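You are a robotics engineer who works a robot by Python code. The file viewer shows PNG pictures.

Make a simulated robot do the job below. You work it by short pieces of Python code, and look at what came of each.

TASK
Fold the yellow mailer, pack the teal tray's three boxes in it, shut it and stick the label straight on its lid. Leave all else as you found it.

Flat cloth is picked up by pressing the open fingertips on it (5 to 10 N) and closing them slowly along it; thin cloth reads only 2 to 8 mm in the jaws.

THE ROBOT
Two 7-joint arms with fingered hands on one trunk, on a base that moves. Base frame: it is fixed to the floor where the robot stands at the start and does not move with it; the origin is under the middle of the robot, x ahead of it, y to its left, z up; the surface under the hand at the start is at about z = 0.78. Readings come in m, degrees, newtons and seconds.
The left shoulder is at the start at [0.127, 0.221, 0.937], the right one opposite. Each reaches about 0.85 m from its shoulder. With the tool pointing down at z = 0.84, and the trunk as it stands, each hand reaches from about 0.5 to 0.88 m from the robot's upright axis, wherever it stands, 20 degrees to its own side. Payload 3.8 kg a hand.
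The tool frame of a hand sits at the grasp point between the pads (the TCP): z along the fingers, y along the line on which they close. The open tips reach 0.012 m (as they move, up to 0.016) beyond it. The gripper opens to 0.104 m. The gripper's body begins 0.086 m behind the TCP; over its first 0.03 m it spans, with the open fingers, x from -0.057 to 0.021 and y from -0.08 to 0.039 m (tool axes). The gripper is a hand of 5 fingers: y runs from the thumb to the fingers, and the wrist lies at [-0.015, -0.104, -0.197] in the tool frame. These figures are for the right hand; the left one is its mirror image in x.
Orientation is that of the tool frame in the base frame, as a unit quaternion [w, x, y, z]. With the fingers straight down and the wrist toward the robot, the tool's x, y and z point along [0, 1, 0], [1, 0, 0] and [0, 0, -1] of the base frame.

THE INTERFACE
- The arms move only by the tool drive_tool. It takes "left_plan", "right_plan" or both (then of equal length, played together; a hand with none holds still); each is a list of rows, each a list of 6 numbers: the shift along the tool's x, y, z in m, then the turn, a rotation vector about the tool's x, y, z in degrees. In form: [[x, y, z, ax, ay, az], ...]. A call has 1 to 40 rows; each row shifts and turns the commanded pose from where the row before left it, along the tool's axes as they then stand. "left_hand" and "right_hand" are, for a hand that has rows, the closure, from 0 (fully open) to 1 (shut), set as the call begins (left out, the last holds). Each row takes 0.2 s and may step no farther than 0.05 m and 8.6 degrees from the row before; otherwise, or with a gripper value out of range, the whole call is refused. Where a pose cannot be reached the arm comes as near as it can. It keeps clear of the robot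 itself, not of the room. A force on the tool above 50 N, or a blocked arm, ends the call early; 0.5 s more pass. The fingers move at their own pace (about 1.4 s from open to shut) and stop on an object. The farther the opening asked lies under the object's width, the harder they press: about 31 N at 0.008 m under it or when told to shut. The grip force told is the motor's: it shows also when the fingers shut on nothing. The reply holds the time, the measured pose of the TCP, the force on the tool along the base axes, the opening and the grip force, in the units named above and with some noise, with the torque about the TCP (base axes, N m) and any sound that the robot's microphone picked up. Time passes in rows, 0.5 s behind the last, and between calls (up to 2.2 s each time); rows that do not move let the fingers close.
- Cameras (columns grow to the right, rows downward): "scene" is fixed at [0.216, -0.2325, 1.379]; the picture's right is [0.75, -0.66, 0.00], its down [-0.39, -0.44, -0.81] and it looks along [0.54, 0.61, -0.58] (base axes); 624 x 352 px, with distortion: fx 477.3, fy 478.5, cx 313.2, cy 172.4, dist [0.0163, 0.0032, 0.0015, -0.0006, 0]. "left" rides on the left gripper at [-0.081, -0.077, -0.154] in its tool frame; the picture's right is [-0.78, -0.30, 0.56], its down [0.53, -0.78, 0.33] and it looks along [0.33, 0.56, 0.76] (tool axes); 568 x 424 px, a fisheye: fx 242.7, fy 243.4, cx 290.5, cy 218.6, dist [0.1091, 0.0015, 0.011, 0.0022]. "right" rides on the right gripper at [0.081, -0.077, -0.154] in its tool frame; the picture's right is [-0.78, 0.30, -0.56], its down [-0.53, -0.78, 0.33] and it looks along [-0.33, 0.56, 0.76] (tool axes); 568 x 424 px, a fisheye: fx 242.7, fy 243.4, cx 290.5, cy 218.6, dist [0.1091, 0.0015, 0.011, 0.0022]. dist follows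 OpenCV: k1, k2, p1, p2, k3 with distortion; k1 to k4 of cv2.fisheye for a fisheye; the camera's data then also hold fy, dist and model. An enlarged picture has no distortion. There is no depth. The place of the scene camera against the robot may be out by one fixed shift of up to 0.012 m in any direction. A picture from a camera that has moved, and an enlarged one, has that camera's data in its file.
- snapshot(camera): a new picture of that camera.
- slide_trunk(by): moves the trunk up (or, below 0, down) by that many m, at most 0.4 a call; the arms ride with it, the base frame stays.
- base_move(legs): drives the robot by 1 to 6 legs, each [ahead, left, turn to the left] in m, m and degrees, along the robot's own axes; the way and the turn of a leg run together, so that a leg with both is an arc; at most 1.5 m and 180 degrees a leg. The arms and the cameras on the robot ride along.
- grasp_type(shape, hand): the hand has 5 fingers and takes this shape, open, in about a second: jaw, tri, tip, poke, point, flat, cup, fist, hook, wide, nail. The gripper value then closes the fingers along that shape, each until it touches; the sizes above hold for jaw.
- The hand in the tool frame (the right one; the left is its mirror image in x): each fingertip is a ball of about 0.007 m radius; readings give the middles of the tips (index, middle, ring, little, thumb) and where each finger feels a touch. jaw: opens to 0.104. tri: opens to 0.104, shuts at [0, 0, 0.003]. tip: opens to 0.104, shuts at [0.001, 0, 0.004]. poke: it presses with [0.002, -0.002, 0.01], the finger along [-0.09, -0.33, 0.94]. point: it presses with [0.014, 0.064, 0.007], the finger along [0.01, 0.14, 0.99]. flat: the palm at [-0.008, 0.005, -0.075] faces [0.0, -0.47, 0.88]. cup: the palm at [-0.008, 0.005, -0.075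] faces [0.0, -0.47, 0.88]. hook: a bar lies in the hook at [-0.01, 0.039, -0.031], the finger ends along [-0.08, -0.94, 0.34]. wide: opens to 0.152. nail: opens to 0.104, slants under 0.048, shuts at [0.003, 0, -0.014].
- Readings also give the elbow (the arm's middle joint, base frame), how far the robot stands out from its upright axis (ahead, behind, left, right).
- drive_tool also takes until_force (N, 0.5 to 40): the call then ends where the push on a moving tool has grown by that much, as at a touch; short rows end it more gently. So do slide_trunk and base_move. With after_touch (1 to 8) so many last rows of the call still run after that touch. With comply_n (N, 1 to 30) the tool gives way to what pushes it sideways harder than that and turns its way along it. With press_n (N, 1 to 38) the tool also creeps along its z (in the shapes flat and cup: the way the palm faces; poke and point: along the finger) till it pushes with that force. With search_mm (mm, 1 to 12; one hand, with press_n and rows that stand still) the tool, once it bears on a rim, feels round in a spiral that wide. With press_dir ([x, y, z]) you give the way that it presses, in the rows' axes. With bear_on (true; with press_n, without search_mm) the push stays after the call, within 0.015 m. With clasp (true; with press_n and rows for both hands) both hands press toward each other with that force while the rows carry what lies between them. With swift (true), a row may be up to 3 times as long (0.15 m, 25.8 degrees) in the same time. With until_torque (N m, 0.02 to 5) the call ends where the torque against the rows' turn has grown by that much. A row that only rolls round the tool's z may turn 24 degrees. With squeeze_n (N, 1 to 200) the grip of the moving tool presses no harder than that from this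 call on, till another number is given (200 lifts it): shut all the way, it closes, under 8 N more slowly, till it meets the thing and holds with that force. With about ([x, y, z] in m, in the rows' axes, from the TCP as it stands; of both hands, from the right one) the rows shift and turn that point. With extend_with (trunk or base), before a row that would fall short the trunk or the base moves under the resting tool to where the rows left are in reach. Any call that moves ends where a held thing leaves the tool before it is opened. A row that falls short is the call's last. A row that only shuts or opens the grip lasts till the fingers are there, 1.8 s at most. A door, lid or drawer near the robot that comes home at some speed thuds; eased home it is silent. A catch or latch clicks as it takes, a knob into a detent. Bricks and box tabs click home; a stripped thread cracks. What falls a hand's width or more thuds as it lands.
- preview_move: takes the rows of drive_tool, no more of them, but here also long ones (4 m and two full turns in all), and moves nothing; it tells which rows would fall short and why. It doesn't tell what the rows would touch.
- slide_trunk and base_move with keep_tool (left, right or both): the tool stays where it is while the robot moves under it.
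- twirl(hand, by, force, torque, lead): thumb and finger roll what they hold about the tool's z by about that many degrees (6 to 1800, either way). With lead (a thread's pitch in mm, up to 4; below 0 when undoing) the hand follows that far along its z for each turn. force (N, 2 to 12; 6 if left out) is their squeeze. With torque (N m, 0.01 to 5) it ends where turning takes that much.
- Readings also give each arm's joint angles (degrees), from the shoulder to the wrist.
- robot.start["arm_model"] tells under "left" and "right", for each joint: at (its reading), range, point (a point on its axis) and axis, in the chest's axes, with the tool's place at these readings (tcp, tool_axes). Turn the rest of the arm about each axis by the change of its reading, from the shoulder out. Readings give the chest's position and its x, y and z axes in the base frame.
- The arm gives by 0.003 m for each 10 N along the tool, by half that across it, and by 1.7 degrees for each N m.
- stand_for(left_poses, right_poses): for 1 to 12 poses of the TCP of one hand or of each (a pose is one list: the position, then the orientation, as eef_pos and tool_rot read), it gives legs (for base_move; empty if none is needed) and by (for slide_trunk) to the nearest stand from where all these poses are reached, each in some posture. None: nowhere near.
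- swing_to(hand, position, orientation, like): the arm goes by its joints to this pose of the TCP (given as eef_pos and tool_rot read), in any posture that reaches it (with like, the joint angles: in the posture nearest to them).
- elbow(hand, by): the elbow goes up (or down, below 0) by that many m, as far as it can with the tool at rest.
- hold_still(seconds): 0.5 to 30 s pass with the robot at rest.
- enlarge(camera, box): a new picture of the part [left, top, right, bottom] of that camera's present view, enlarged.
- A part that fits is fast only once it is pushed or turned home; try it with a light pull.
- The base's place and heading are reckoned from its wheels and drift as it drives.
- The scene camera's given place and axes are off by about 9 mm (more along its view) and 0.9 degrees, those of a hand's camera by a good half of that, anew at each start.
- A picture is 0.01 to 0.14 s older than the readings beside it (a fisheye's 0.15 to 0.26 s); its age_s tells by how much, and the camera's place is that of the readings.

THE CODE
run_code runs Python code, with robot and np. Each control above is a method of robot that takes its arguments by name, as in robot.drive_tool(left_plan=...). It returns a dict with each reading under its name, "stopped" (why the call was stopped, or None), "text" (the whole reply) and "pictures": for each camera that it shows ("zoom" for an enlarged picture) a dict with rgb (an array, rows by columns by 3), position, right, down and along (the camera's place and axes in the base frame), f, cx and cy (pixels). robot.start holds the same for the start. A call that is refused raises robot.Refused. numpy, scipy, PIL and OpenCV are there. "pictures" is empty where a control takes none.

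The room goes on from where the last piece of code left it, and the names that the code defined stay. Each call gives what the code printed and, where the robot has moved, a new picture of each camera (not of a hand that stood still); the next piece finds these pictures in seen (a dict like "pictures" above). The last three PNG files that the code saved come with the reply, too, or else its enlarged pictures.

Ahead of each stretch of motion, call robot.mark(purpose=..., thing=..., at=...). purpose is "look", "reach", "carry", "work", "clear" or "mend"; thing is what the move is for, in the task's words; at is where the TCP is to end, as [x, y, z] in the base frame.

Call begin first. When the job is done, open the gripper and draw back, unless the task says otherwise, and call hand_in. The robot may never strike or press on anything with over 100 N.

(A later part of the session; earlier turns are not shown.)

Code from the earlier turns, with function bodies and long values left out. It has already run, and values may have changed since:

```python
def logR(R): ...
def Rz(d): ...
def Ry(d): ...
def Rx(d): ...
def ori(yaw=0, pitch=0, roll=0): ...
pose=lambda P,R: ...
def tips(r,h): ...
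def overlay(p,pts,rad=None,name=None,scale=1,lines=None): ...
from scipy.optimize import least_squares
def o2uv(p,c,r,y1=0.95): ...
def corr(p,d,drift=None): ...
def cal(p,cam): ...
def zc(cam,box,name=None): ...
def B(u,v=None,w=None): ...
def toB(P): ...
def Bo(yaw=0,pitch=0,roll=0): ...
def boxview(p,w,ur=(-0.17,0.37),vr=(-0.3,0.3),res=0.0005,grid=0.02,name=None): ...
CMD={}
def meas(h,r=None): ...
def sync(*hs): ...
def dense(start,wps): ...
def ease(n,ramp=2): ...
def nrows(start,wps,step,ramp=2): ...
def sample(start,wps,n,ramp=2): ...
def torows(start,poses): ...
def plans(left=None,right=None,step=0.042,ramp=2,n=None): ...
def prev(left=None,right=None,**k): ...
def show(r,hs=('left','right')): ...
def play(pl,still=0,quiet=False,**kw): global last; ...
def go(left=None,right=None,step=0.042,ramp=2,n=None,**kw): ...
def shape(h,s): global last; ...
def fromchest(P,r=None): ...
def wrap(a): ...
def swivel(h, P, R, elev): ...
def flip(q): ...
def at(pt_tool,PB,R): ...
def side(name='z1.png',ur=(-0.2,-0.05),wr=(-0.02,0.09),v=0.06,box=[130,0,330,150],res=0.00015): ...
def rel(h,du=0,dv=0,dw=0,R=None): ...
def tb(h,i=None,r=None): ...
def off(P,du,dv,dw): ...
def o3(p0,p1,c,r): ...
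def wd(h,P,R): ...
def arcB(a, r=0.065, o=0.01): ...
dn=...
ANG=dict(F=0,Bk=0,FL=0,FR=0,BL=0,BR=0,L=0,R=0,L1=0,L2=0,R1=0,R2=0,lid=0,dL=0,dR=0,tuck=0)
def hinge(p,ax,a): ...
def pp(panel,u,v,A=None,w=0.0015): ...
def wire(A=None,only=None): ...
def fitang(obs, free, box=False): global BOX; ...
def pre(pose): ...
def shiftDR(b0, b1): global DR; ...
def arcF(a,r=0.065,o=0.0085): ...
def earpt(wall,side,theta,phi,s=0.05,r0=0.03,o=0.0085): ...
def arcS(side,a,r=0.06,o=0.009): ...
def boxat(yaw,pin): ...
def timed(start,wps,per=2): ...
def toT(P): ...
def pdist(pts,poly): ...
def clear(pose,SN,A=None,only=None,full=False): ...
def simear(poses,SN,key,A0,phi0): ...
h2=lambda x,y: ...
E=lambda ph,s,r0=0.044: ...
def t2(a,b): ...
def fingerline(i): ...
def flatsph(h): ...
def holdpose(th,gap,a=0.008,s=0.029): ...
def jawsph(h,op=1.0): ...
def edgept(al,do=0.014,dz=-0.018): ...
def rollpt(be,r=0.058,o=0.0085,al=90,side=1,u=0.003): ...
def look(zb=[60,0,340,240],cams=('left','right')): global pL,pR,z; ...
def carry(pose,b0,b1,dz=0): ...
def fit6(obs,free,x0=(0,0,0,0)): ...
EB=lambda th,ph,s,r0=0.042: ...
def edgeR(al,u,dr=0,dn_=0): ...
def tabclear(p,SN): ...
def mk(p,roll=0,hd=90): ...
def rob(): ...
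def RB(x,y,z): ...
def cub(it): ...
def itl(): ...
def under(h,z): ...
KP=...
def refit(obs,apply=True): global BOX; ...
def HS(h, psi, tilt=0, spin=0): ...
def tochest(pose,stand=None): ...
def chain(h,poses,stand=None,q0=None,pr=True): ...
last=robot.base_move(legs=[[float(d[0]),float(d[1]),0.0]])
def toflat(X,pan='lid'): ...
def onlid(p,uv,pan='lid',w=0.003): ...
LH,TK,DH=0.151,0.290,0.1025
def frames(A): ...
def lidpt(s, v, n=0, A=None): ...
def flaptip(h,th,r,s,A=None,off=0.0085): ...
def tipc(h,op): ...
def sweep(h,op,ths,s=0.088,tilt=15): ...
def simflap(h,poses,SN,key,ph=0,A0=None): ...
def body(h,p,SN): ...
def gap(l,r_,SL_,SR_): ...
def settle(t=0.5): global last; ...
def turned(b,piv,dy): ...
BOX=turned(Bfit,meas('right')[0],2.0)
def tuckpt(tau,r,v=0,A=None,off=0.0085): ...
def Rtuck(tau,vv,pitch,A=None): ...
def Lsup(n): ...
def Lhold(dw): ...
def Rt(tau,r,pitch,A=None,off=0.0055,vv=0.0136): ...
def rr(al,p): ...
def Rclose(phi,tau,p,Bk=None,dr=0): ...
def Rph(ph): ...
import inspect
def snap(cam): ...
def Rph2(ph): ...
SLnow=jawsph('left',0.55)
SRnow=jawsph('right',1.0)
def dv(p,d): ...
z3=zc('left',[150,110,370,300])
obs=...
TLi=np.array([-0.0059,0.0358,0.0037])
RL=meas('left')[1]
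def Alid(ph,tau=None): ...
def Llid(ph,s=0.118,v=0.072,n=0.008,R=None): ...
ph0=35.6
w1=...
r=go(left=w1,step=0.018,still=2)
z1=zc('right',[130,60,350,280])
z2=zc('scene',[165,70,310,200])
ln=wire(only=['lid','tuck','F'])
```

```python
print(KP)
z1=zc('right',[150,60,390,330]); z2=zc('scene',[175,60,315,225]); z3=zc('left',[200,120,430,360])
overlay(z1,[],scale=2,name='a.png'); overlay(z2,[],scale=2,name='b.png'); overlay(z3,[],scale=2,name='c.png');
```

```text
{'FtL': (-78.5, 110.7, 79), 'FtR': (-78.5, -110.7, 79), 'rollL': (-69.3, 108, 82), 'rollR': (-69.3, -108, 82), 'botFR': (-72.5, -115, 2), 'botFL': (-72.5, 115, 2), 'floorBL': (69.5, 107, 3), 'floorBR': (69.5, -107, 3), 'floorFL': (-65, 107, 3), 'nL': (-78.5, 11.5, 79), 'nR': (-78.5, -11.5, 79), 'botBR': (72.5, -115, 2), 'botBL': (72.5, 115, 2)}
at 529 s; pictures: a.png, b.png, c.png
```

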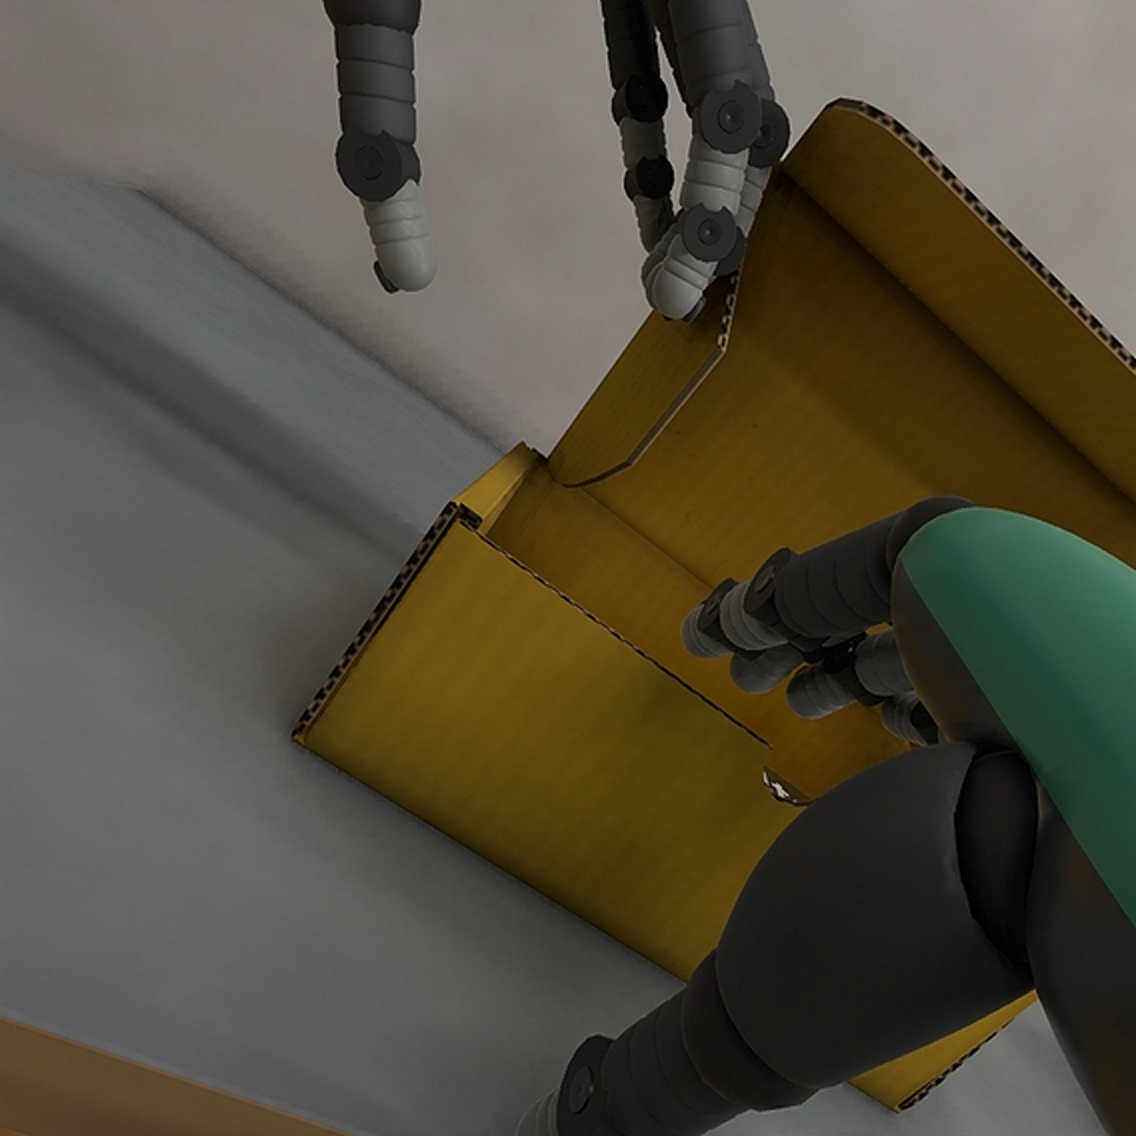

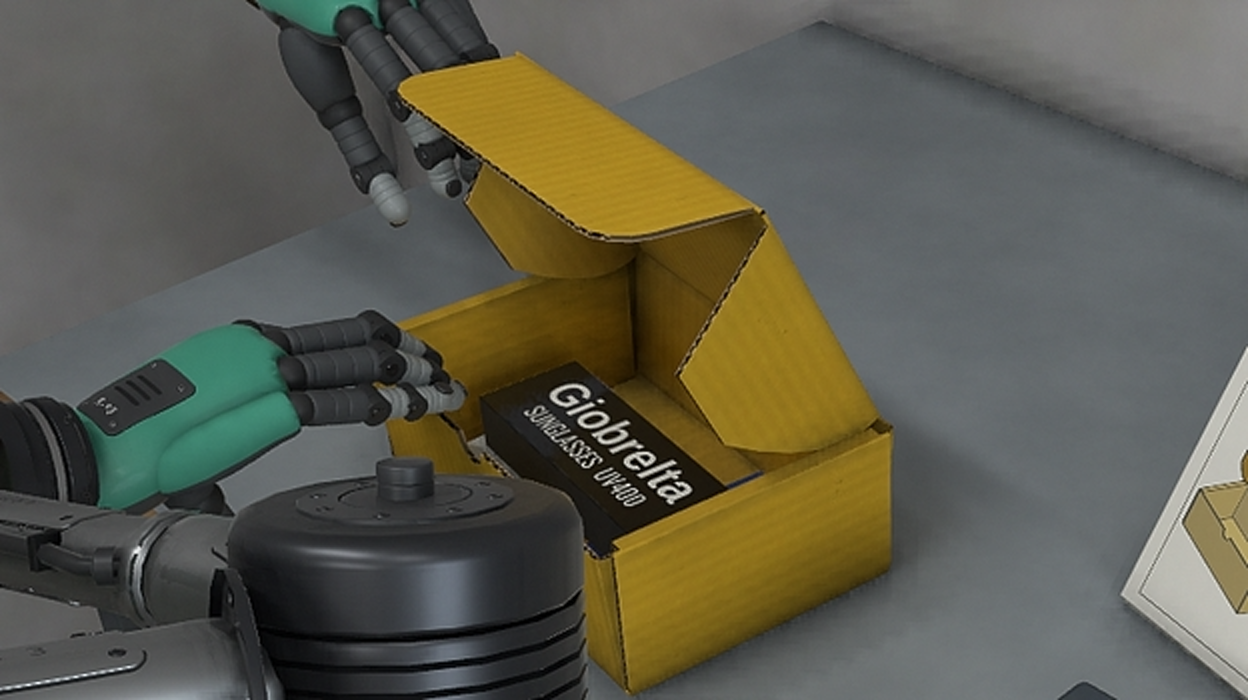

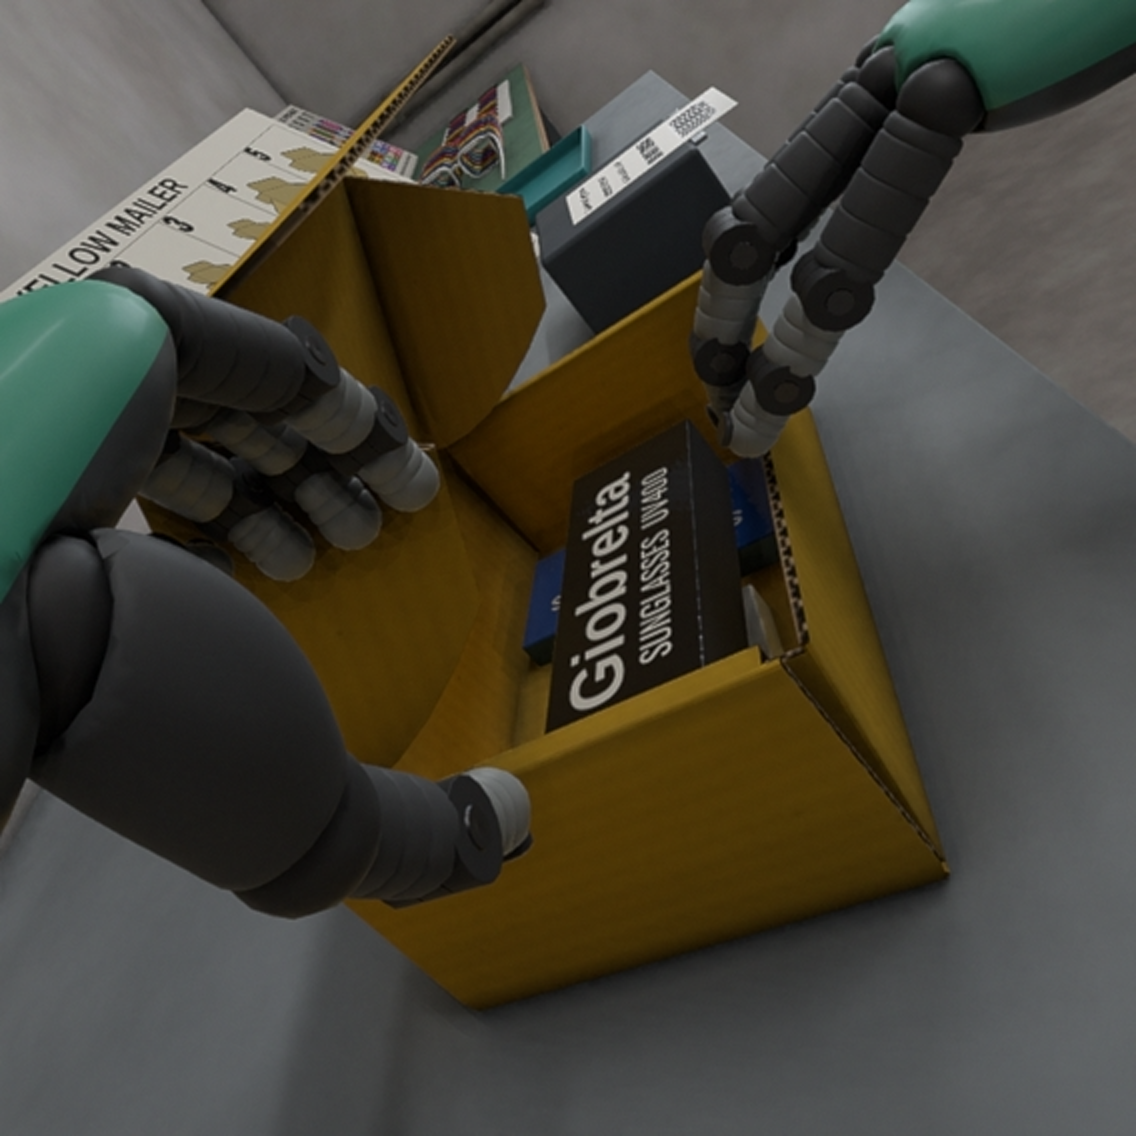

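```python
refit([(z1,h2(296,738),'botFL'),(z1,h2(900,1109),'botFR'),(z1,h2(771,748),'nL'),(z1,h2(462,519),'FtL'),
       (z2,h2(630,694),'botFR'),(z2,h2(889,570),'botBR'),(z2,h2(611,555),'FtR'),
       (z3,h2(947,872),'botFL'),(z3,h2(477,1008),'botBL'),(z3,h2(803,648),'FtL')])
print(BOX)
ANG.update(lid=30,tuck=60,dL=100,dR=88)
fitang([(z2,h2(518,54),'lid',290,102.5),(z2,h2(763,212),'lid',290,-102.5),(z2,h2(600,237),'tuck',362,-78),(z2,h2(408,104),'tuck',362,78),
        (z2,h2(679,373),'dR',258,-172),(z2,h2(726,444),'dR',211,-172),(z2,h2(467,203),'dL',258,172),(z2,h2(514,268),'dL',211,172),
        (z1,h2(724,349),'dL',258,172),(z1,h2(630,465),'dL',211,172),(z1,h2(782,162),'lid',290,102.5),
        (z3,h2(523,196),'dR',258,-172),(z3,h2(546,302),'dR',211,-172)],['lid','tuck','dL','dR'])
print('phi',180-ANG['lid']-ANG['Bk'])
ln=wire(only=['lid','tuck','F','dL','dR','L','R'])
overlay(z1,[],scale=2,lines=ln,name='a.png'); overlay(z2,[],scale=2,lines=ln,name='b.png'); overlay(z3,[],scale=2,lines=ln,name='c.png');
print(np.round([toB(t) for t in tips(last,'left')],4)); print(np.round([toB(t) for t in tips(last,'right')],4))
```

```text
shift [ 13.5313 -31.2489  -5.1273] res [2.3 1.  0.3 1.  2.3 2.4 3.8 1.1 1.5 2.2]
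{'c': array([0.6578, 0.4443, 0.78  ]), 'yaw': np.float64(-4.464953767970325)}
{'lid': 28.4, 'tuck': 63.8, 'dL': 107.7, 'dR': 84.5} [] res mm [3.4 1.4 6.  3.5 1.5 1.4 1.1 1.  1.  1.2 5.8 3.8 3.4]
phi 65.71616744924596
[[-0.0266  0.0995  0.1546]
 [-0.0092  0.1007  0.1548]
 [ 0.0061  0.1052  0.1577]
 [ 0.0199  0.1137  0.1678]
 [-0.0278  0.1612  0.1159]]
[[-0.081   0.0464  0.0935]
 [-0.0785  0.0293  0.0934]
 [-0.0798  0.0132  0.0967]
 [-0.0921 -0.0044  0.1092]
 [-0.1743  0.0331  0.0247]]
at 529 s; pictures: a.png, b.png, c.png
```

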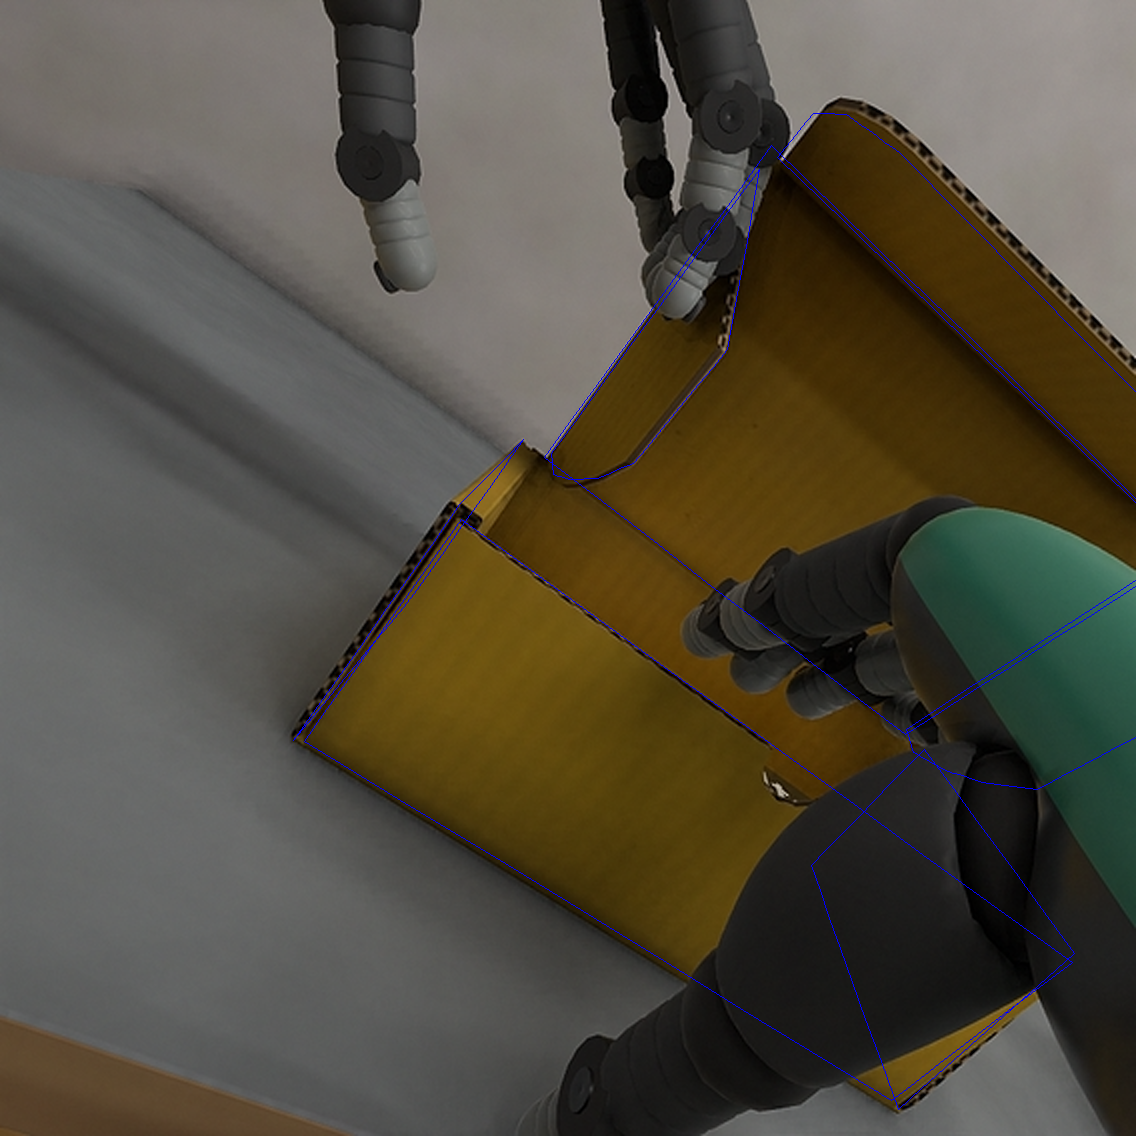

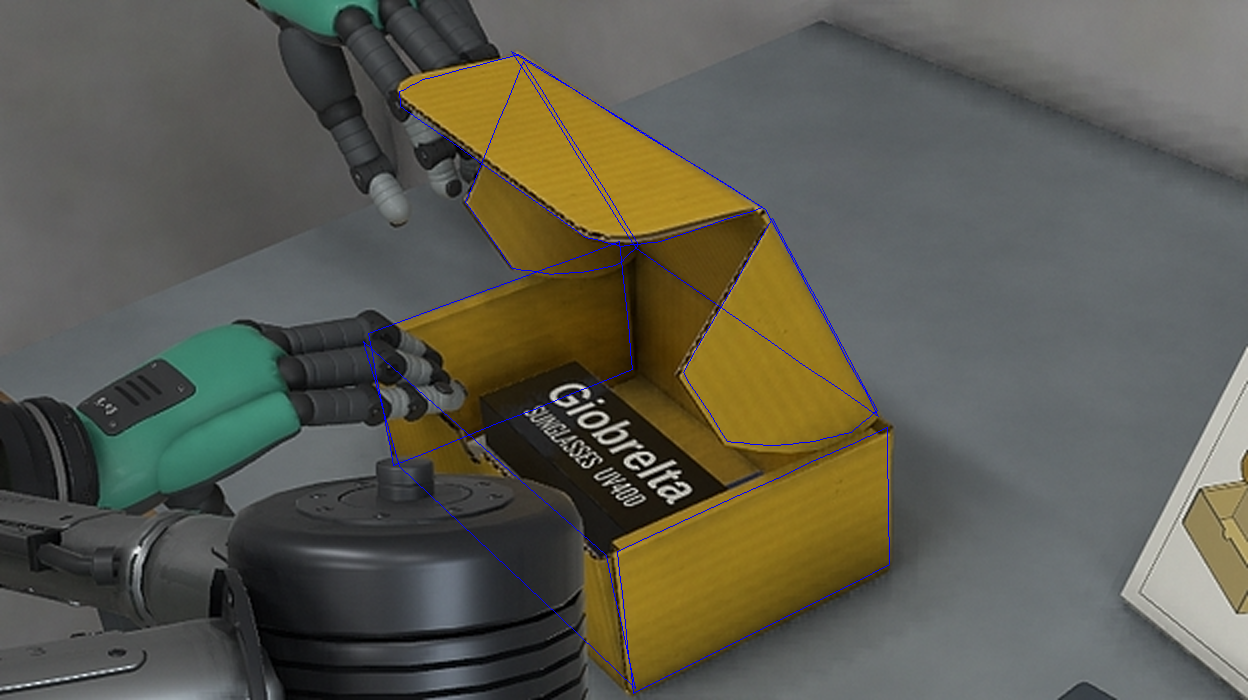

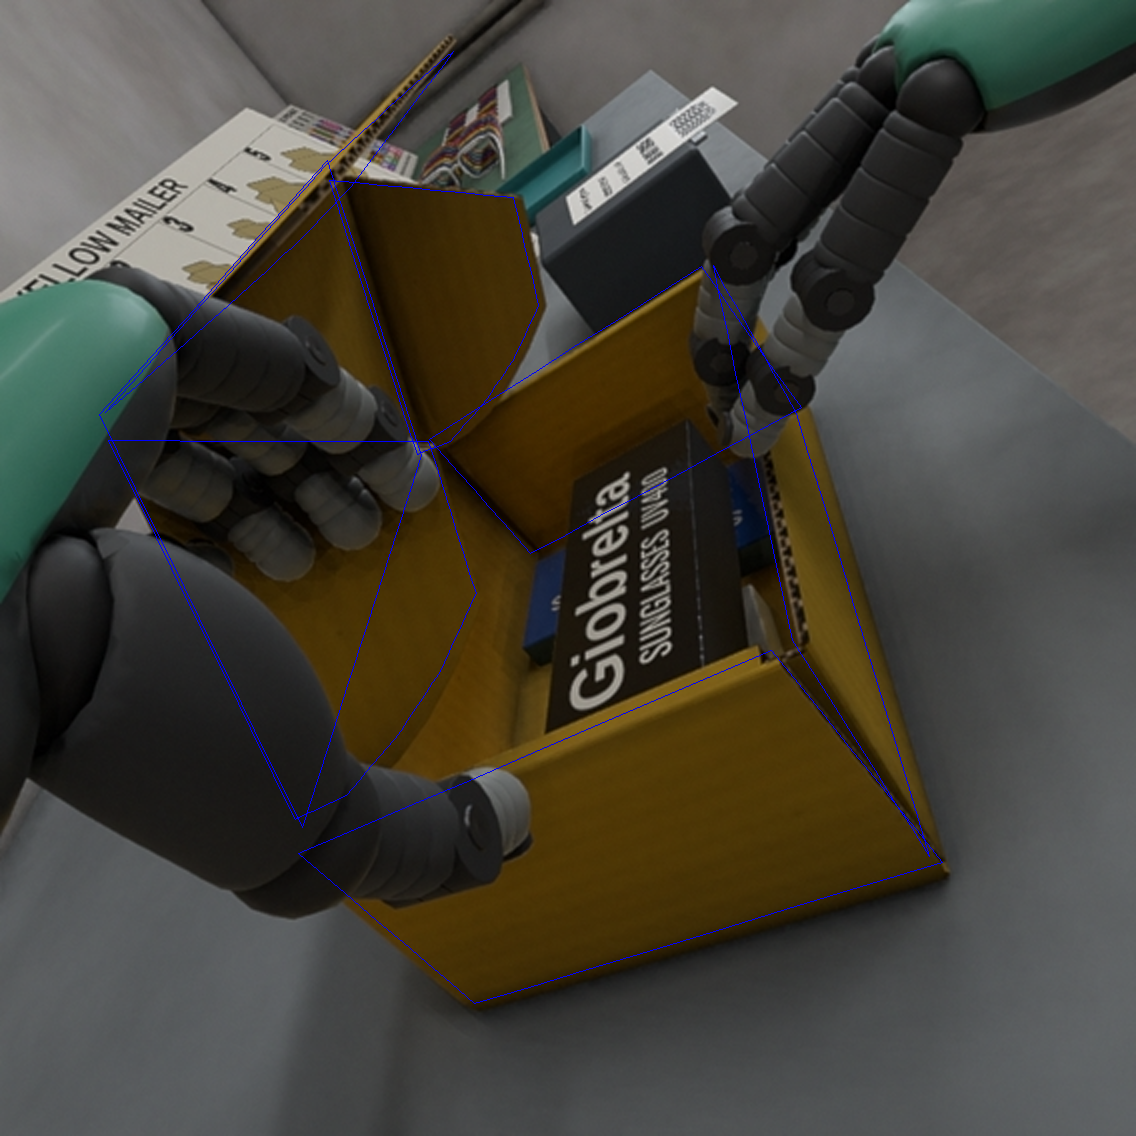

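```python
sync('left','right'); ANG['tuck']=63
CL=0.35; OP=1-CL
TT=np.array([0,-0.008-0.052*OP,0.0025]); TF=np.array([-0.011,0.007+0.052*OP,0.0044])
SRc=jawsph('right',OP)
def ffit(ph,tau,r):
    # pitch and s at which thumb is on the tuck at r and the middle finger on the lid
    A=Alid(ph,tau); T=tuckpt(tau,r,0,A,0.0085)
    def f(x):
        R=Bo(0,x[0]); P=B(*T)-R@TT; F=toB(P+R@TF); L=lidpt(x[1]/1000,0,0.0075,A); return [(F[0]-L[0])*1000,(F[2]-L[2])*1000]
    from scipy.optimize import fsolve
    x=np.array([0,70.]); 
    so=least_squares(f,x,diff_step=1e-2,x_scale=[1,1]) 
    best=min(((np.hypot(*f([p,s])),p,s) for p in np.arange(-50,40,1.0) for s in np.arange(30,135,2.0)))
    return best
for ph,tau,r in [(65,63,58),(55,82,55),(45,97,52),(38,102,51),(30,103,51),(24,101,51)]:
    print(ph,tau,np.round(ffit(ph,tau,r/1000),1))
```

```text
dn=lambda h: list(map(float,CMD[h][1].T@np.array([0,0,-1.])))

65 63 [  0.7 -21.  112. ]
55 82 [  0.6  -6.  100. ]
45 97 [ 0.4  3.  84. ]
38 102 [ 1. 10. 80.]
30 103 [ 0.1 17.  78. ]
24 101 [ 0.1 23.  80. ]
at 529 s; pictures: none, as the robot has not moved
```

```python
CL=0.30; OP=1-CL
TT=np.array([0,-0.008-0.052*OP,0.0025]); TF=np.array([-0.011,0.007+0.052*OP,0.0044]); SRc=jawsph('right',OP)
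VT=0.0
def Rthumb(ph,tau,r,p,off=0.0075): return at(TT,tuckpt(tau,r,VT,Alid(ph,tau),off),Bo(0,p))
def Rfing(ph,s,p,n=0.007): return at(TF,lidpt(s,VT-0.011,n,Alid(ph)),Bo(0,p))
def sfing(pose,ph):
    X=toB(pose[0]+pose[1]@TF); T=frames(Alid(ph))['lid']; L=(X-T[:3,3])@T[:3,:3]; return round(L[0]-LH,4),round(0.0015-L[2],4)
K1=[(65.5,63,58,0),(61,72,57,1),(56,82,55.5,2.5),(51,91,54,4),(46,98,52.5,6),(42,101.5,51.5,7.5),(38,103,51,8.5),(34,103,51,12.5),(30,103,51,16.5),(26,103,51,20.5)]
for ph,tau,r_,p in K1:
    ps=Rthumb(ph,tau,r_/1000,p); A=Alid(ph,tau)
    print(ph,tau,np.round(toB(ps[0]+ps[1]@TT),3),sfing(ps,ph),'tip',np.round(tuckpt(tau,0.072,0,A,0.0015)*1000),clear(ps,SRc,A,only=['tuck']),clear(ps,SRc,A,only=['lid']),clear(ps,SRc,A,only=['F'])[1])
RL2=Bo(-90,45)
Lw=at(TLi,(-0.054,0.1135,0.0885),RL2)
print(np.round([toB(Lw[0]+Lw[1]@np.array(t)) for t in last['left_fingertips']],4))
for ph in (60,40,20,0): print(ph,clear(Lw,SLnow,dict(Alid(ph,100),dL=88),only=['lid','dL','tuck']))
```

```text
65.5 63 [-0.038  0.     0.217] (np.float64(0.1339), np.float64(0.0308)) tip [-52.   0. 212.] ('tuck', -1.5, 'T0.0', [348, 0, -6]) ('lid', 22.5, 'M0.0', [285, -11, -29]) 135.8
61 72 [-0.048 -0.     0.199] (np.float64(0.1208), np.float64(0.0247)) tip [-61.   0. 190.] ('tuck', -1.5, 'T0.0', [347, 0, -6]) ('lid', 16.4, 'M0.0', [272, -11, -23]) 115.5
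56 82 [-0.054 -0.     0.178] (np.float64(0.1067), np.float64(0.02)) tip [-66.   0. 166.] ('tuck', -1.5, 'T0.0', [345, 0, -6]) ('lid', 11.7, 'M0.0', [258, -11, -19]) 94.2
51 91 [-0.056  0.     0.16 ] (np.float64(0.0936), np.float64(0.0167)) tip [-66.   0. 144.] ('tuck', -1.6, 'T0.0', [344, 0, -6]) ('lid', 8.4, 'M0.0', [245, -11, -15]) 75.5
46 98 [-0.058  0.     0.144] (np.float64(0.0836), np.float64(0.015)) tip [-65.   0. 125.] ('tuck', -1.7, 'T0.0', [342, 0, -6]) ('lid', 6.7, 'M0.0', [235, -11, -14]) 59.9
42 101.5 [-0.059 -0.     0.133] (np.float64(0.0776), np.float64(0.0136)) tip [-64.   0. 113.] ('tuck', -1.7, 'T0.0', [341, 0, -6]) ('lid', 5.3, 'M0.0', [229, -11, -12]) 49.3
38 103 [-0.061 -0.     0.123] (np.float64(0.073), np.float64(0.011)) tip [-64.   0. 102.] ('tuck', -1.7, 'T0.0', [341, 0, -6]) ('lid', 2.8, 'M0.0', [224, -11, -10]) 39.3
34 103 [-0.063  0.     0.114] (np.float64(0.073), np.float64(0.011)) tip [-65.   0.  92.] ('tuck', -1.7, 'T0.0', [341, 0, -6]) ('lid', 2.8, 'M0.0', [224, -11, -10]) 29.2
30 103 [-0.065 -0.     0.104] (np.float64(0.073), np.float64(0.011)) tip [-66.   0.  82.] ('tuck', -1.7, 'T0.0', [341, 0, -6]) ('lid', 2.8, 'M0.0', [224, -11, -10]) 19.3
26 103 [-0.067 -0.     0.094] (np.float64(0.073), np.float64(0.011)) tip [-65.   0.  72.] ('tuck', -1.7, 'T0.0', [341, 0, -6]) ('lid', 2.8, 'M0.0', [224, -11, -10]) 10.0
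[[-0.054   0.1135  0.0885]
 [-0.0366  0.1127  0.0889]
 [-0.0209  0.1159  0.0912]
 [-0.0062  0.1247  0.0997]
 [-0.048   0.1656  0.0381]]
60 ('dL', 6.1, 'R0.3', [214, 179, -11])
40 ('dL', 0.1, 'M0.0', [243, 171, -7])
20 ('dL', 1.3, 'M0.0', [261, 135, -8])
0 ('dL', 4.9, 'M0.0', [265, 96, -10])
at 529 s; pictures: none, as the robot has not moved
```

```python
K1=[(65.5,63,58,0),(61,72,57,0),(56,82,55.5,0.5),(51,91,54,1),(46,98,52.5,2),(42,101.5,51,3.5),(38,103,50.5,6),(34,103,50.5,10),(30,103,50.5,14),(26,103,50.5,18)]
W1=[Rthumb(ph,tau,r_/1000,p) for ph,tau,r_,p in K1]
print([sfing(w,k[0]) for w,k in zip(W1,K1)])
K2=[(23,72,17.5),(19,71,14),(14,70,9),(8,68.5,3),(3,67.5,-1),(0,67,-3)]
W2=[Rfing(ph,s/1000,p) for ph,s,p in K2]
for w,(ph,s,p) in zip(W2,K2): print(ph,np.round(toB(w[0]+w[1]@TT),3),clear(w,SRc,Alid(ph,95),only=['tuck']),clear(w,SRc,Alid(ph,95),only=['F']),clear(w,SRc,Alid(ph,95),only=['lid']))
RL2=Bo(-87,45); Lw=at(TLi,(-0.054,0.1142,0.0885),RL2)
wl=[at(TLi,(-0.032,0.118,0.150),Bo(-84,36)),at(TLi,(-0.046,0.122,0.122),Bo(-86,42)),at(TLi,(-0.054,0.1142,0.098),RL2)]
Rh=Rthumb(65.5,63,0.058,0,off=0.020)
wr=[at(TF,(-0.095,0.02,0.15),Bo(2,25)),at(TF,(-0.085,0.005,0.225),Bo(1,12)),at(TF,(-0.03,-0.008,0.25),Bo(0,3)),at(TF,(0.025,-0.011,0.243),Bo(0,0)),Rh]
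pl=plans(left=wl,right=wr,step=0.035)
for l,r_ in zip(pl['left'],pl['right']): print(np.round(toB(r_[0]+r_[1]@TF),3),clear(r_,SRc,None,only=['tuck','lid','F','dL','dR'])[:3],clear(l,SLnow,dict(ANG,dL=95),only=['tuck','lid','L','L1','dL'])[:3],gap(l,r_,SLnow,SRc))
print([gap(Lw,w,SLnow,SRc) for w in W1+W2])
chain('right',wr+W1+W2); chain('left',wl+[Lw]);
r=prev(right=wr+W1+W2,step=0.03)
r=prev(left=wl+[Lw],step=0.03)
```

```text
[(np.float64(0.1339), np.float64(0.0308)), (np.float64(0.1195), np.float64(0.024)), (np.float64(0.1041), np.float64(0.0183)), (np.float64(0.09), np.float64(0.0139)), (np.float64(0.079), np.float64(0.0109)), (np.float64(0.0733), np.float64(0.0098)), (np.float64(0.0705), np.float64(0.0087)), (np.float64(0.0705), np.float64(0.0087)), (np.float64(0.0705), np.float64(0.0087)), (np.float64(0.0705), np.float64(0.0087))]
23 [-0.071  0.     0.091] ('tuck', -4.0, 'T0.0', [338, 0, -4]) ('F', 5.3, 'T0.0', [-161, 0, 10]) ('lid', -1.2, 'M0.0', [223, -11, -6])
19 [-0.073 -0.     0.091] ('tuck', 0.8, 'T0.0', [328, 0, -9]) ('F', 4.7, 'T0.0', [-161, 0, 7]) ('lid', -1.2, 'M0.0', [222, -11, -6])
14 [-0.076  0.     0.093] ('tuck', 5.4, 'T0.0', [314, 0, -13]) ('F', 5.8, 'T0.0', [-163, 0, 5]) ('lid', -1.1, 'M0.0', [221, -11, -6])
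8 [-0.077 -0.     0.095] ('tuck', 7.2, 'T0.0', [296, 0, -15]) ('F', 7.7, 'T0.0', [-165, 0, 4]) ('lid', -1.1, 'M0.0', [220, -11, -6])
3 [-0.078  0.     0.095] ('tuck', 8.2, 'T0.0', [282, 0, -14]) ('F', 7.9, 'T0.0', [-165, 0, 4]) ('lid', -1.1, 'M0.0', [219, -11, -6])
0 [-0.077  0.     0.094] ('tuck', 11.9, 'T0.0', [275, 0, -13]) ('F', 7.5, 'T0.0', [-165, 0, 4]) ('lid', -1.1, 'M0.0', [218, -11, -6])
[-0.092  0.028  0.093] ('F', 12.0, 'M0.0') ('dL', -2.3, 'M0.0') 0.086
[-0.094  0.025  0.112] ('F', 28.9, 'M0.0') ('dL', 3.5, 'M0.0') 0.085
[-0.095  0.022  0.139] ('tuck', 52.2, 'R2.0') ('dL', 11.7, 'M0.0') 0.088
[-0.094  0.017  0.167] ('tuck', 38.2, 'R1.2') ('dL', 14.6, 'M0.0') 0.092
[-0.091  0.013  0.195] ('tuck', 29.8, 'M1.0') ('dL', 16.2, 'M0.0') 0.101
[-0.086  0.006  0.222] ('tuck', 28.6, 'M0.0') ('dL', 17.5, 'M0.0') 0.118
[-0.068 -0.001  0.241] ('tuck', 25.7, 'M0.0') ('dL', 18.8, 'M0.0') 0.133
[-0.039 -0.007  0.25 ] ('tuck', 31.4, 'M0.0') ('dL', 21.0, 'M0.0') 0.146
[-0.008 -0.01   0.248] ('tuck', 31.3, 'M0.0') ('dL', 19.9, 'R0.0') 0.153
[ 0.023 -0.011  0.243] ('tuck', 27.6, 'T0.0') ('L1', 15.4, 'M0.0') 0.157
[ 0.042 -0.011  0.234] ('tuck', 16.7, 'T0.0') ('L1', 10.5, 'M0.0') 0.153
[ 0.05  -0.011  0.228] ('tuck', 10.5, 'T0.0') ('L1', 8.1, 'M0.0') 0.15
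[0.148, 0.137, 0.126, 0.117, 0.111, 0.108, 0.105, 0.103, 0.101, 0.101, 0.101, 0.101, 0.102, 0.102, 0.102, 0.102]
r [-0.137  0.03   0.136] [ 107   24  -99  125   30 -102  106] err 0.0 0.0 margin 13
r [-0.129  0.015  0.22 ] [126  28 -95 119  62 -92  98] err 0.0 0.0 margin 23
r [-0.074  0.003  0.252] [125  28 -92 102  72 -89  81] err 0.0 0.0 margin 26
r [-0.018 -0.     0.247] [121  25 -90  88  71 -87  71] err 0.0 0.0 margin 28
r [0.007 0.    0.232] [117  24 -88  83  68 -85  68] err 0.0 0.0 margin 30
r [0.006 0.    0.22 ] [116  24 -88  84  67 -85  69] err 0.0 0.0 margin 30
r [-0.003  0.     0.201] [114  25 -89  88  65 -84  72] err 0.0 0.0 margin 31
r [-0.009 -0.     0.181] [112  27 -89  91  62 -84  74] err 0.0 0.0 margin 31
r [-0.012  0.     0.163] [110  27 -89  92  60 -83  76] err 0.0 0.0 margin 32
r [-0.013  0.     0.148] [107  28 -89  94  57 -83  77] err 0.0 0.0 margin 32
r [-0.014 -0.     0.139] [106  28 -89  96  53 -83  78] err 0.0 0.0 margin 32
r [-0.017 -0.     0.131] [104  29 -89  98  49 -83  80] err 0.0 0.0 margin 32
r [-0.02   0.     0.124] [101  30 -88 102  42 -84  83] err 0.0 0.0 margin 31
r [-0.023  0.     0.117] [ 98  30 -88 105  35 -86  85] err 0.0 0.0 margin 29
r [-0.025  0.     0.11 ] [ 93  31 -86 107  27 -87  86] err 0.0 0.0 margin 28
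r [-0.029  0.     0.107] [ 92  31 -85 108  27 -88  86] err 0.0 0.0 margin 27
r [-0.031  0.     0.104] [ 94  30 -86 106  32 -87  85] err 0.0 0.0 margin 28
r [-0.033  0.     0.102] [ 97  30 -87 104  40 -85  84] err 0.0 0.0 margin 30
r [-0.033 -0.     0.099] [100  29 -89 100  48 -84  82] err 0.0 0.0 margin 31
r [-0.033  0.     0.096] [101  28 -89  97  53 -83  80] err 0.0 0.0 margin 32
r [-0.033  0.     0.094] [101  28 -89  95  56 -82  78] err 0.0 0.0 margin 33
l [-0.029  0.15   0.132] [ 93  35 -84  51 -22  76  89] err 0.0 0.0 margin 39
l [-0.042  0.151  0.101] [ 85  34 -77  48 -23  81  84] err 0.0 0.0 margin 34
l [-0.05   0.142  0.075] [ 80  32 -74  46 -23  82  80] err 0.0 0.0 margin 33
l [-0.05   0.142  0.066] [ 79  31 -74  44 -23  83  79] err 0.0 0.0 margin 32
23 rows: every row is in reach
right fingertips at the last pose, as now bent (base frame): [[0.683, 0.448, 0.869], [0.682, 0.431, 0.868], [0.681, 0.415, 0.872], [0.678, 0.399, 0.89], [0.566, 0.451, 0.876]]
6 rows: every row is in reach
left fingertips at the last pose, as now bent (base frame): [[0.612, 0.562, 0.869], [0.629, 0.562, 0.869], [0.646, 0.564, 0.872], [0.66, 0.572, 0.88], [0.619, 0.614, 0.818]]
at 529 s; pictures: scene
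```

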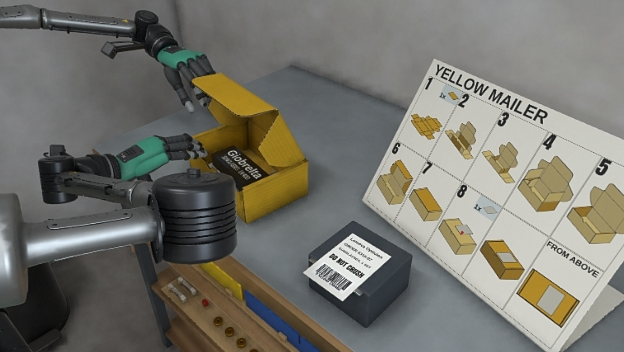

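```python
robot.mark(purpose='mend',thing='lid and tuck flap of the yellow mailer',at=[float(v) for v in Rh[0]])
r=play(pl,still=2,right_hand=CL)
print(np.round([toB(t) for t in tips(last,'left')],4)); print(np.round([toB(t) for t in tips(last,'right')],4)); print(last['right_fingertips'])
z1=zc('right',[130,90,390,350]); z2=zc('scene',[175,60,315,225]); z3=zc('left',[200,120,430,360])
ln=wire(only=['lid','tuck','F','dL','dR','L','R'])
overlay(z1,[],scale=2,lines=ln,name='a.png'); overlay(z2,[],scale=2,lines=ln,name='b.png'); overlay(z3,[],scale=2,lines=ln,name='c.png');
```

```text
t 531.8 stopped: None
  > left_mean force: [0.02, -0.19, -0.22]
  > right_mean force: [0.11, -0.29, 0.03]
  > left joints allow a turn about the tool's z of: [20.0, -90.0]
  > right joints allow a turn about the tool's z of: [70.0, -110.0]
  left B [-0.0518  0.1432  0.0738] F(B) [0.2 1.3 1.1] w 0.0576 g 0.0 q [95.8, 31.0, -114.5, 45.3, 11.2, 81.0, 67.1] err [-2.3  0.8 -1.5] 0.4
  right B [0.0062 0.0005 0.2317] F(B) [-0.2  0.2 -0.1] w 0.0743 g 0.0 q [104.0, 22.0, -71.9, 83.0, 54.9, -93.6, 63.2] err [-0.6  0.5 -0.6] 0.1
[[-0.0563  0.1149  0.0964]
 [-0.0389  0.115   0.0969]
 [-0.0234  0.1191  0.0992]
 [-0.0093  0.1286  0.1078]
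 [-0.0529  0.1675  0.0462]]
[[ 0.049   0.0066  0.2274]
 [ 0.0488 -0.0117  0.2278]
 [ 0.0503 -0.0267  0.2318]
 [ 0.0515 -0.0422  0.2443]
 [-0.0381  0.0002  0.2293]]
[[0.006, 0.0428, 0.0042], [-0.0123, 0.0425, 0.0038], [-0.0273, 0.044, -0.0002], [-0.0428, 0.0452, -0.0127], [-0.0002, -0.0443, 0.0025]]
at 532 s; pictures: scene, right, left, a.png, b.png, c.png
```

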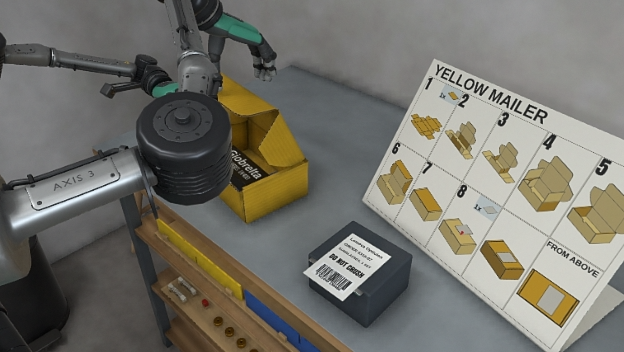

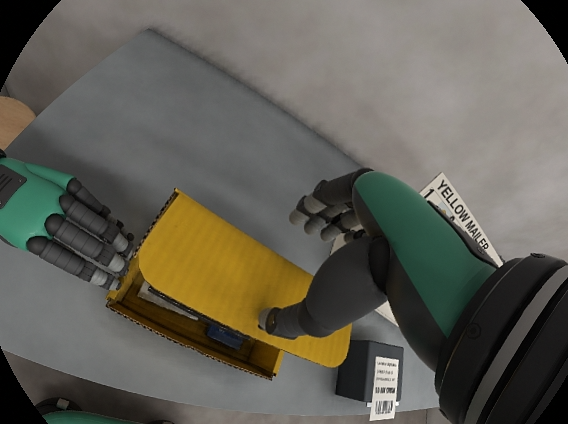

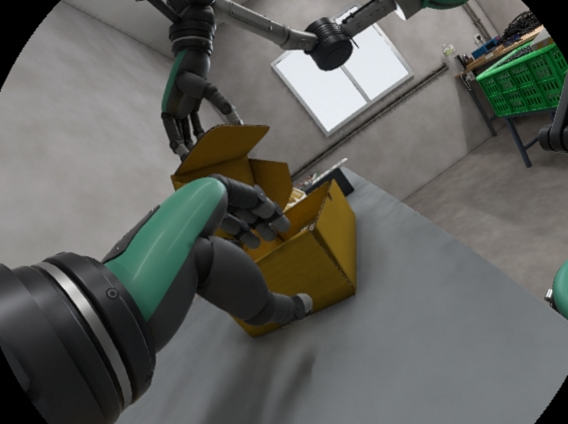

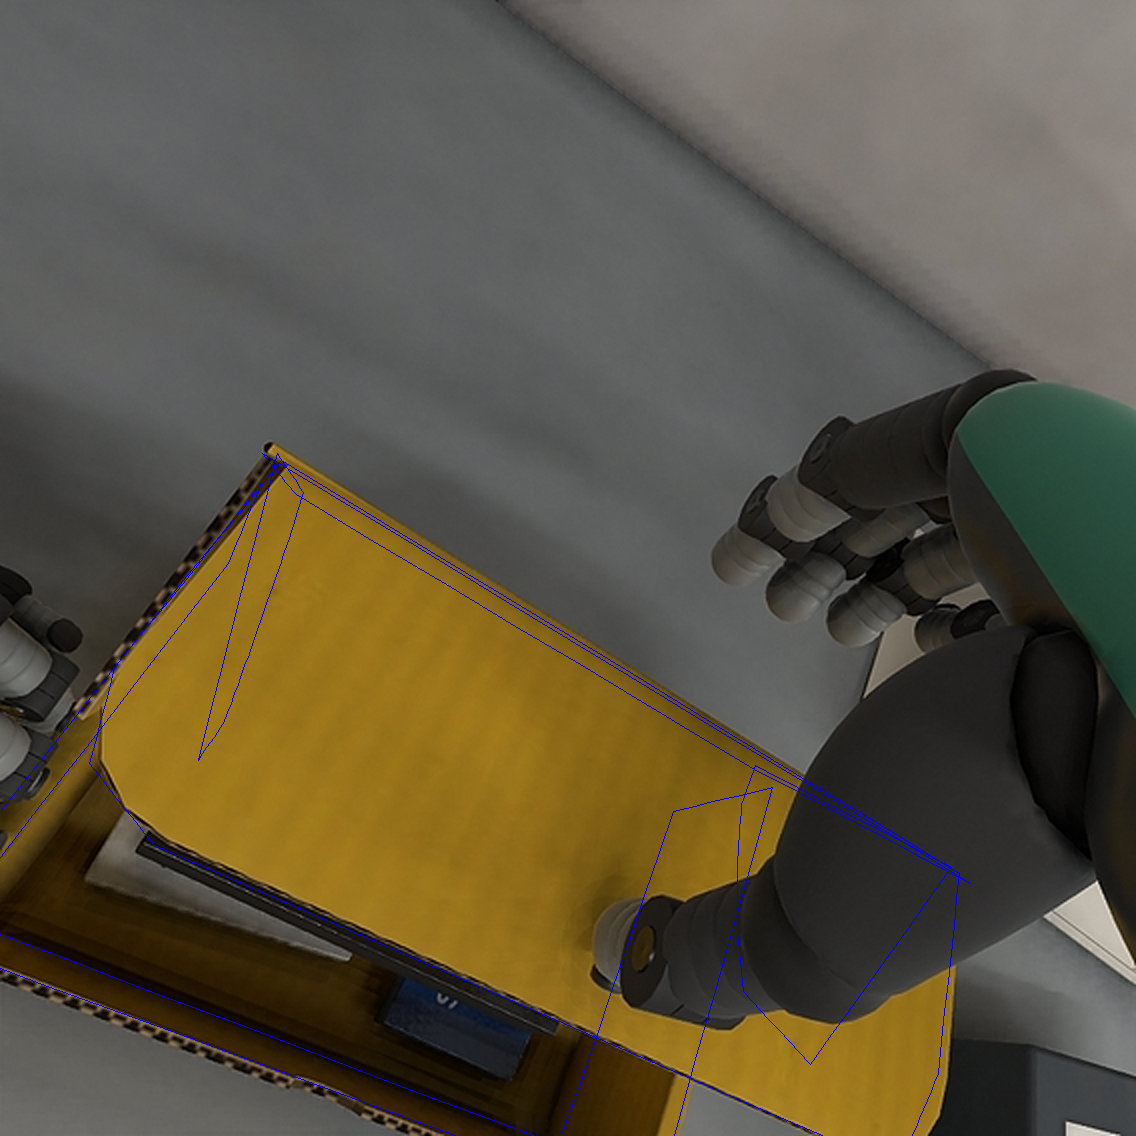

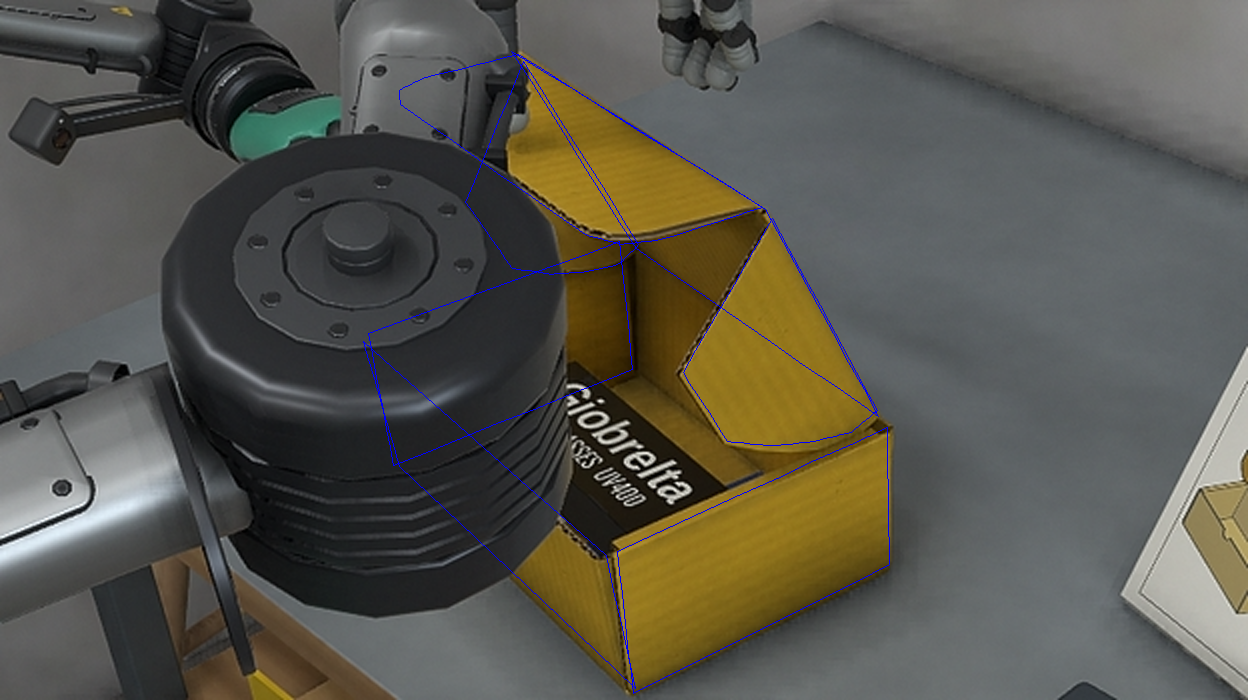

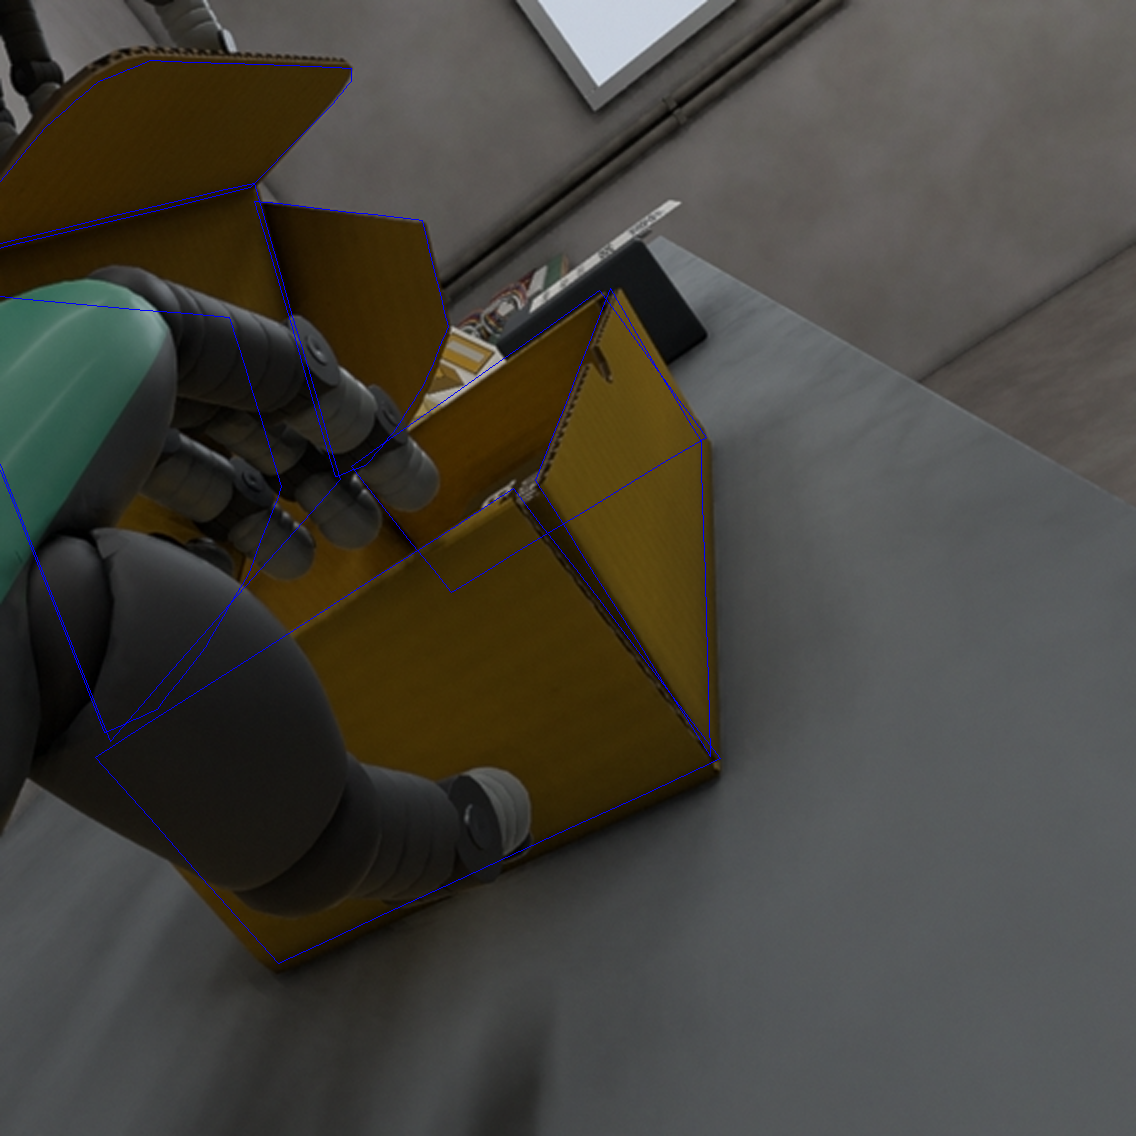

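```python
robot.mark(purpose='mend',thing='left wall of the yellow mailer',at=[float(v) for v in Lw[0]])
tgt=rel('left',0,-0.0015,-0.0075)
r=play({'left':timed(CMD['left'],[tgt],2)},quiet=True)
r=play({'left':[]},still=4,press_n=12,press_dir=dn('left'),bear_on=True)
print(np.round([toB(t) for t in tips(last,'left')],4))
```

```text
t 534.4 stopped: None
  > left_mean force: [0.09, 1.57, 5.79]
  > left_touch: [[-0.0063, 0.0352, 0.0085], [0.01, 0.0378, 0.0112], -, -, -]
  > right_mean force: [-0.3, 0.03, 0.03]
  > left joints allow a turn about the tool's z of: [10.0, -90.0]
  left B [-0.0492  0.1411  0.0622] F(B) [-0.4  2.4  9.4] w 0.0602 g 0.0 q [93.2, 29.3, -113.6, 41.8, 11.6, 82.5, 65.8] err [0. 0. 0.] 0.0
[[-0.0538  0.1114  0.0869]
 [-0.0362  0.1114  0.0876]
 [-0.0209  0.1175  0.0882]
 [-0.0068  0.1271  0.0967]
 [-0.0501  0.165   0.0342]]
at 534 s; pictures: scene, left
```

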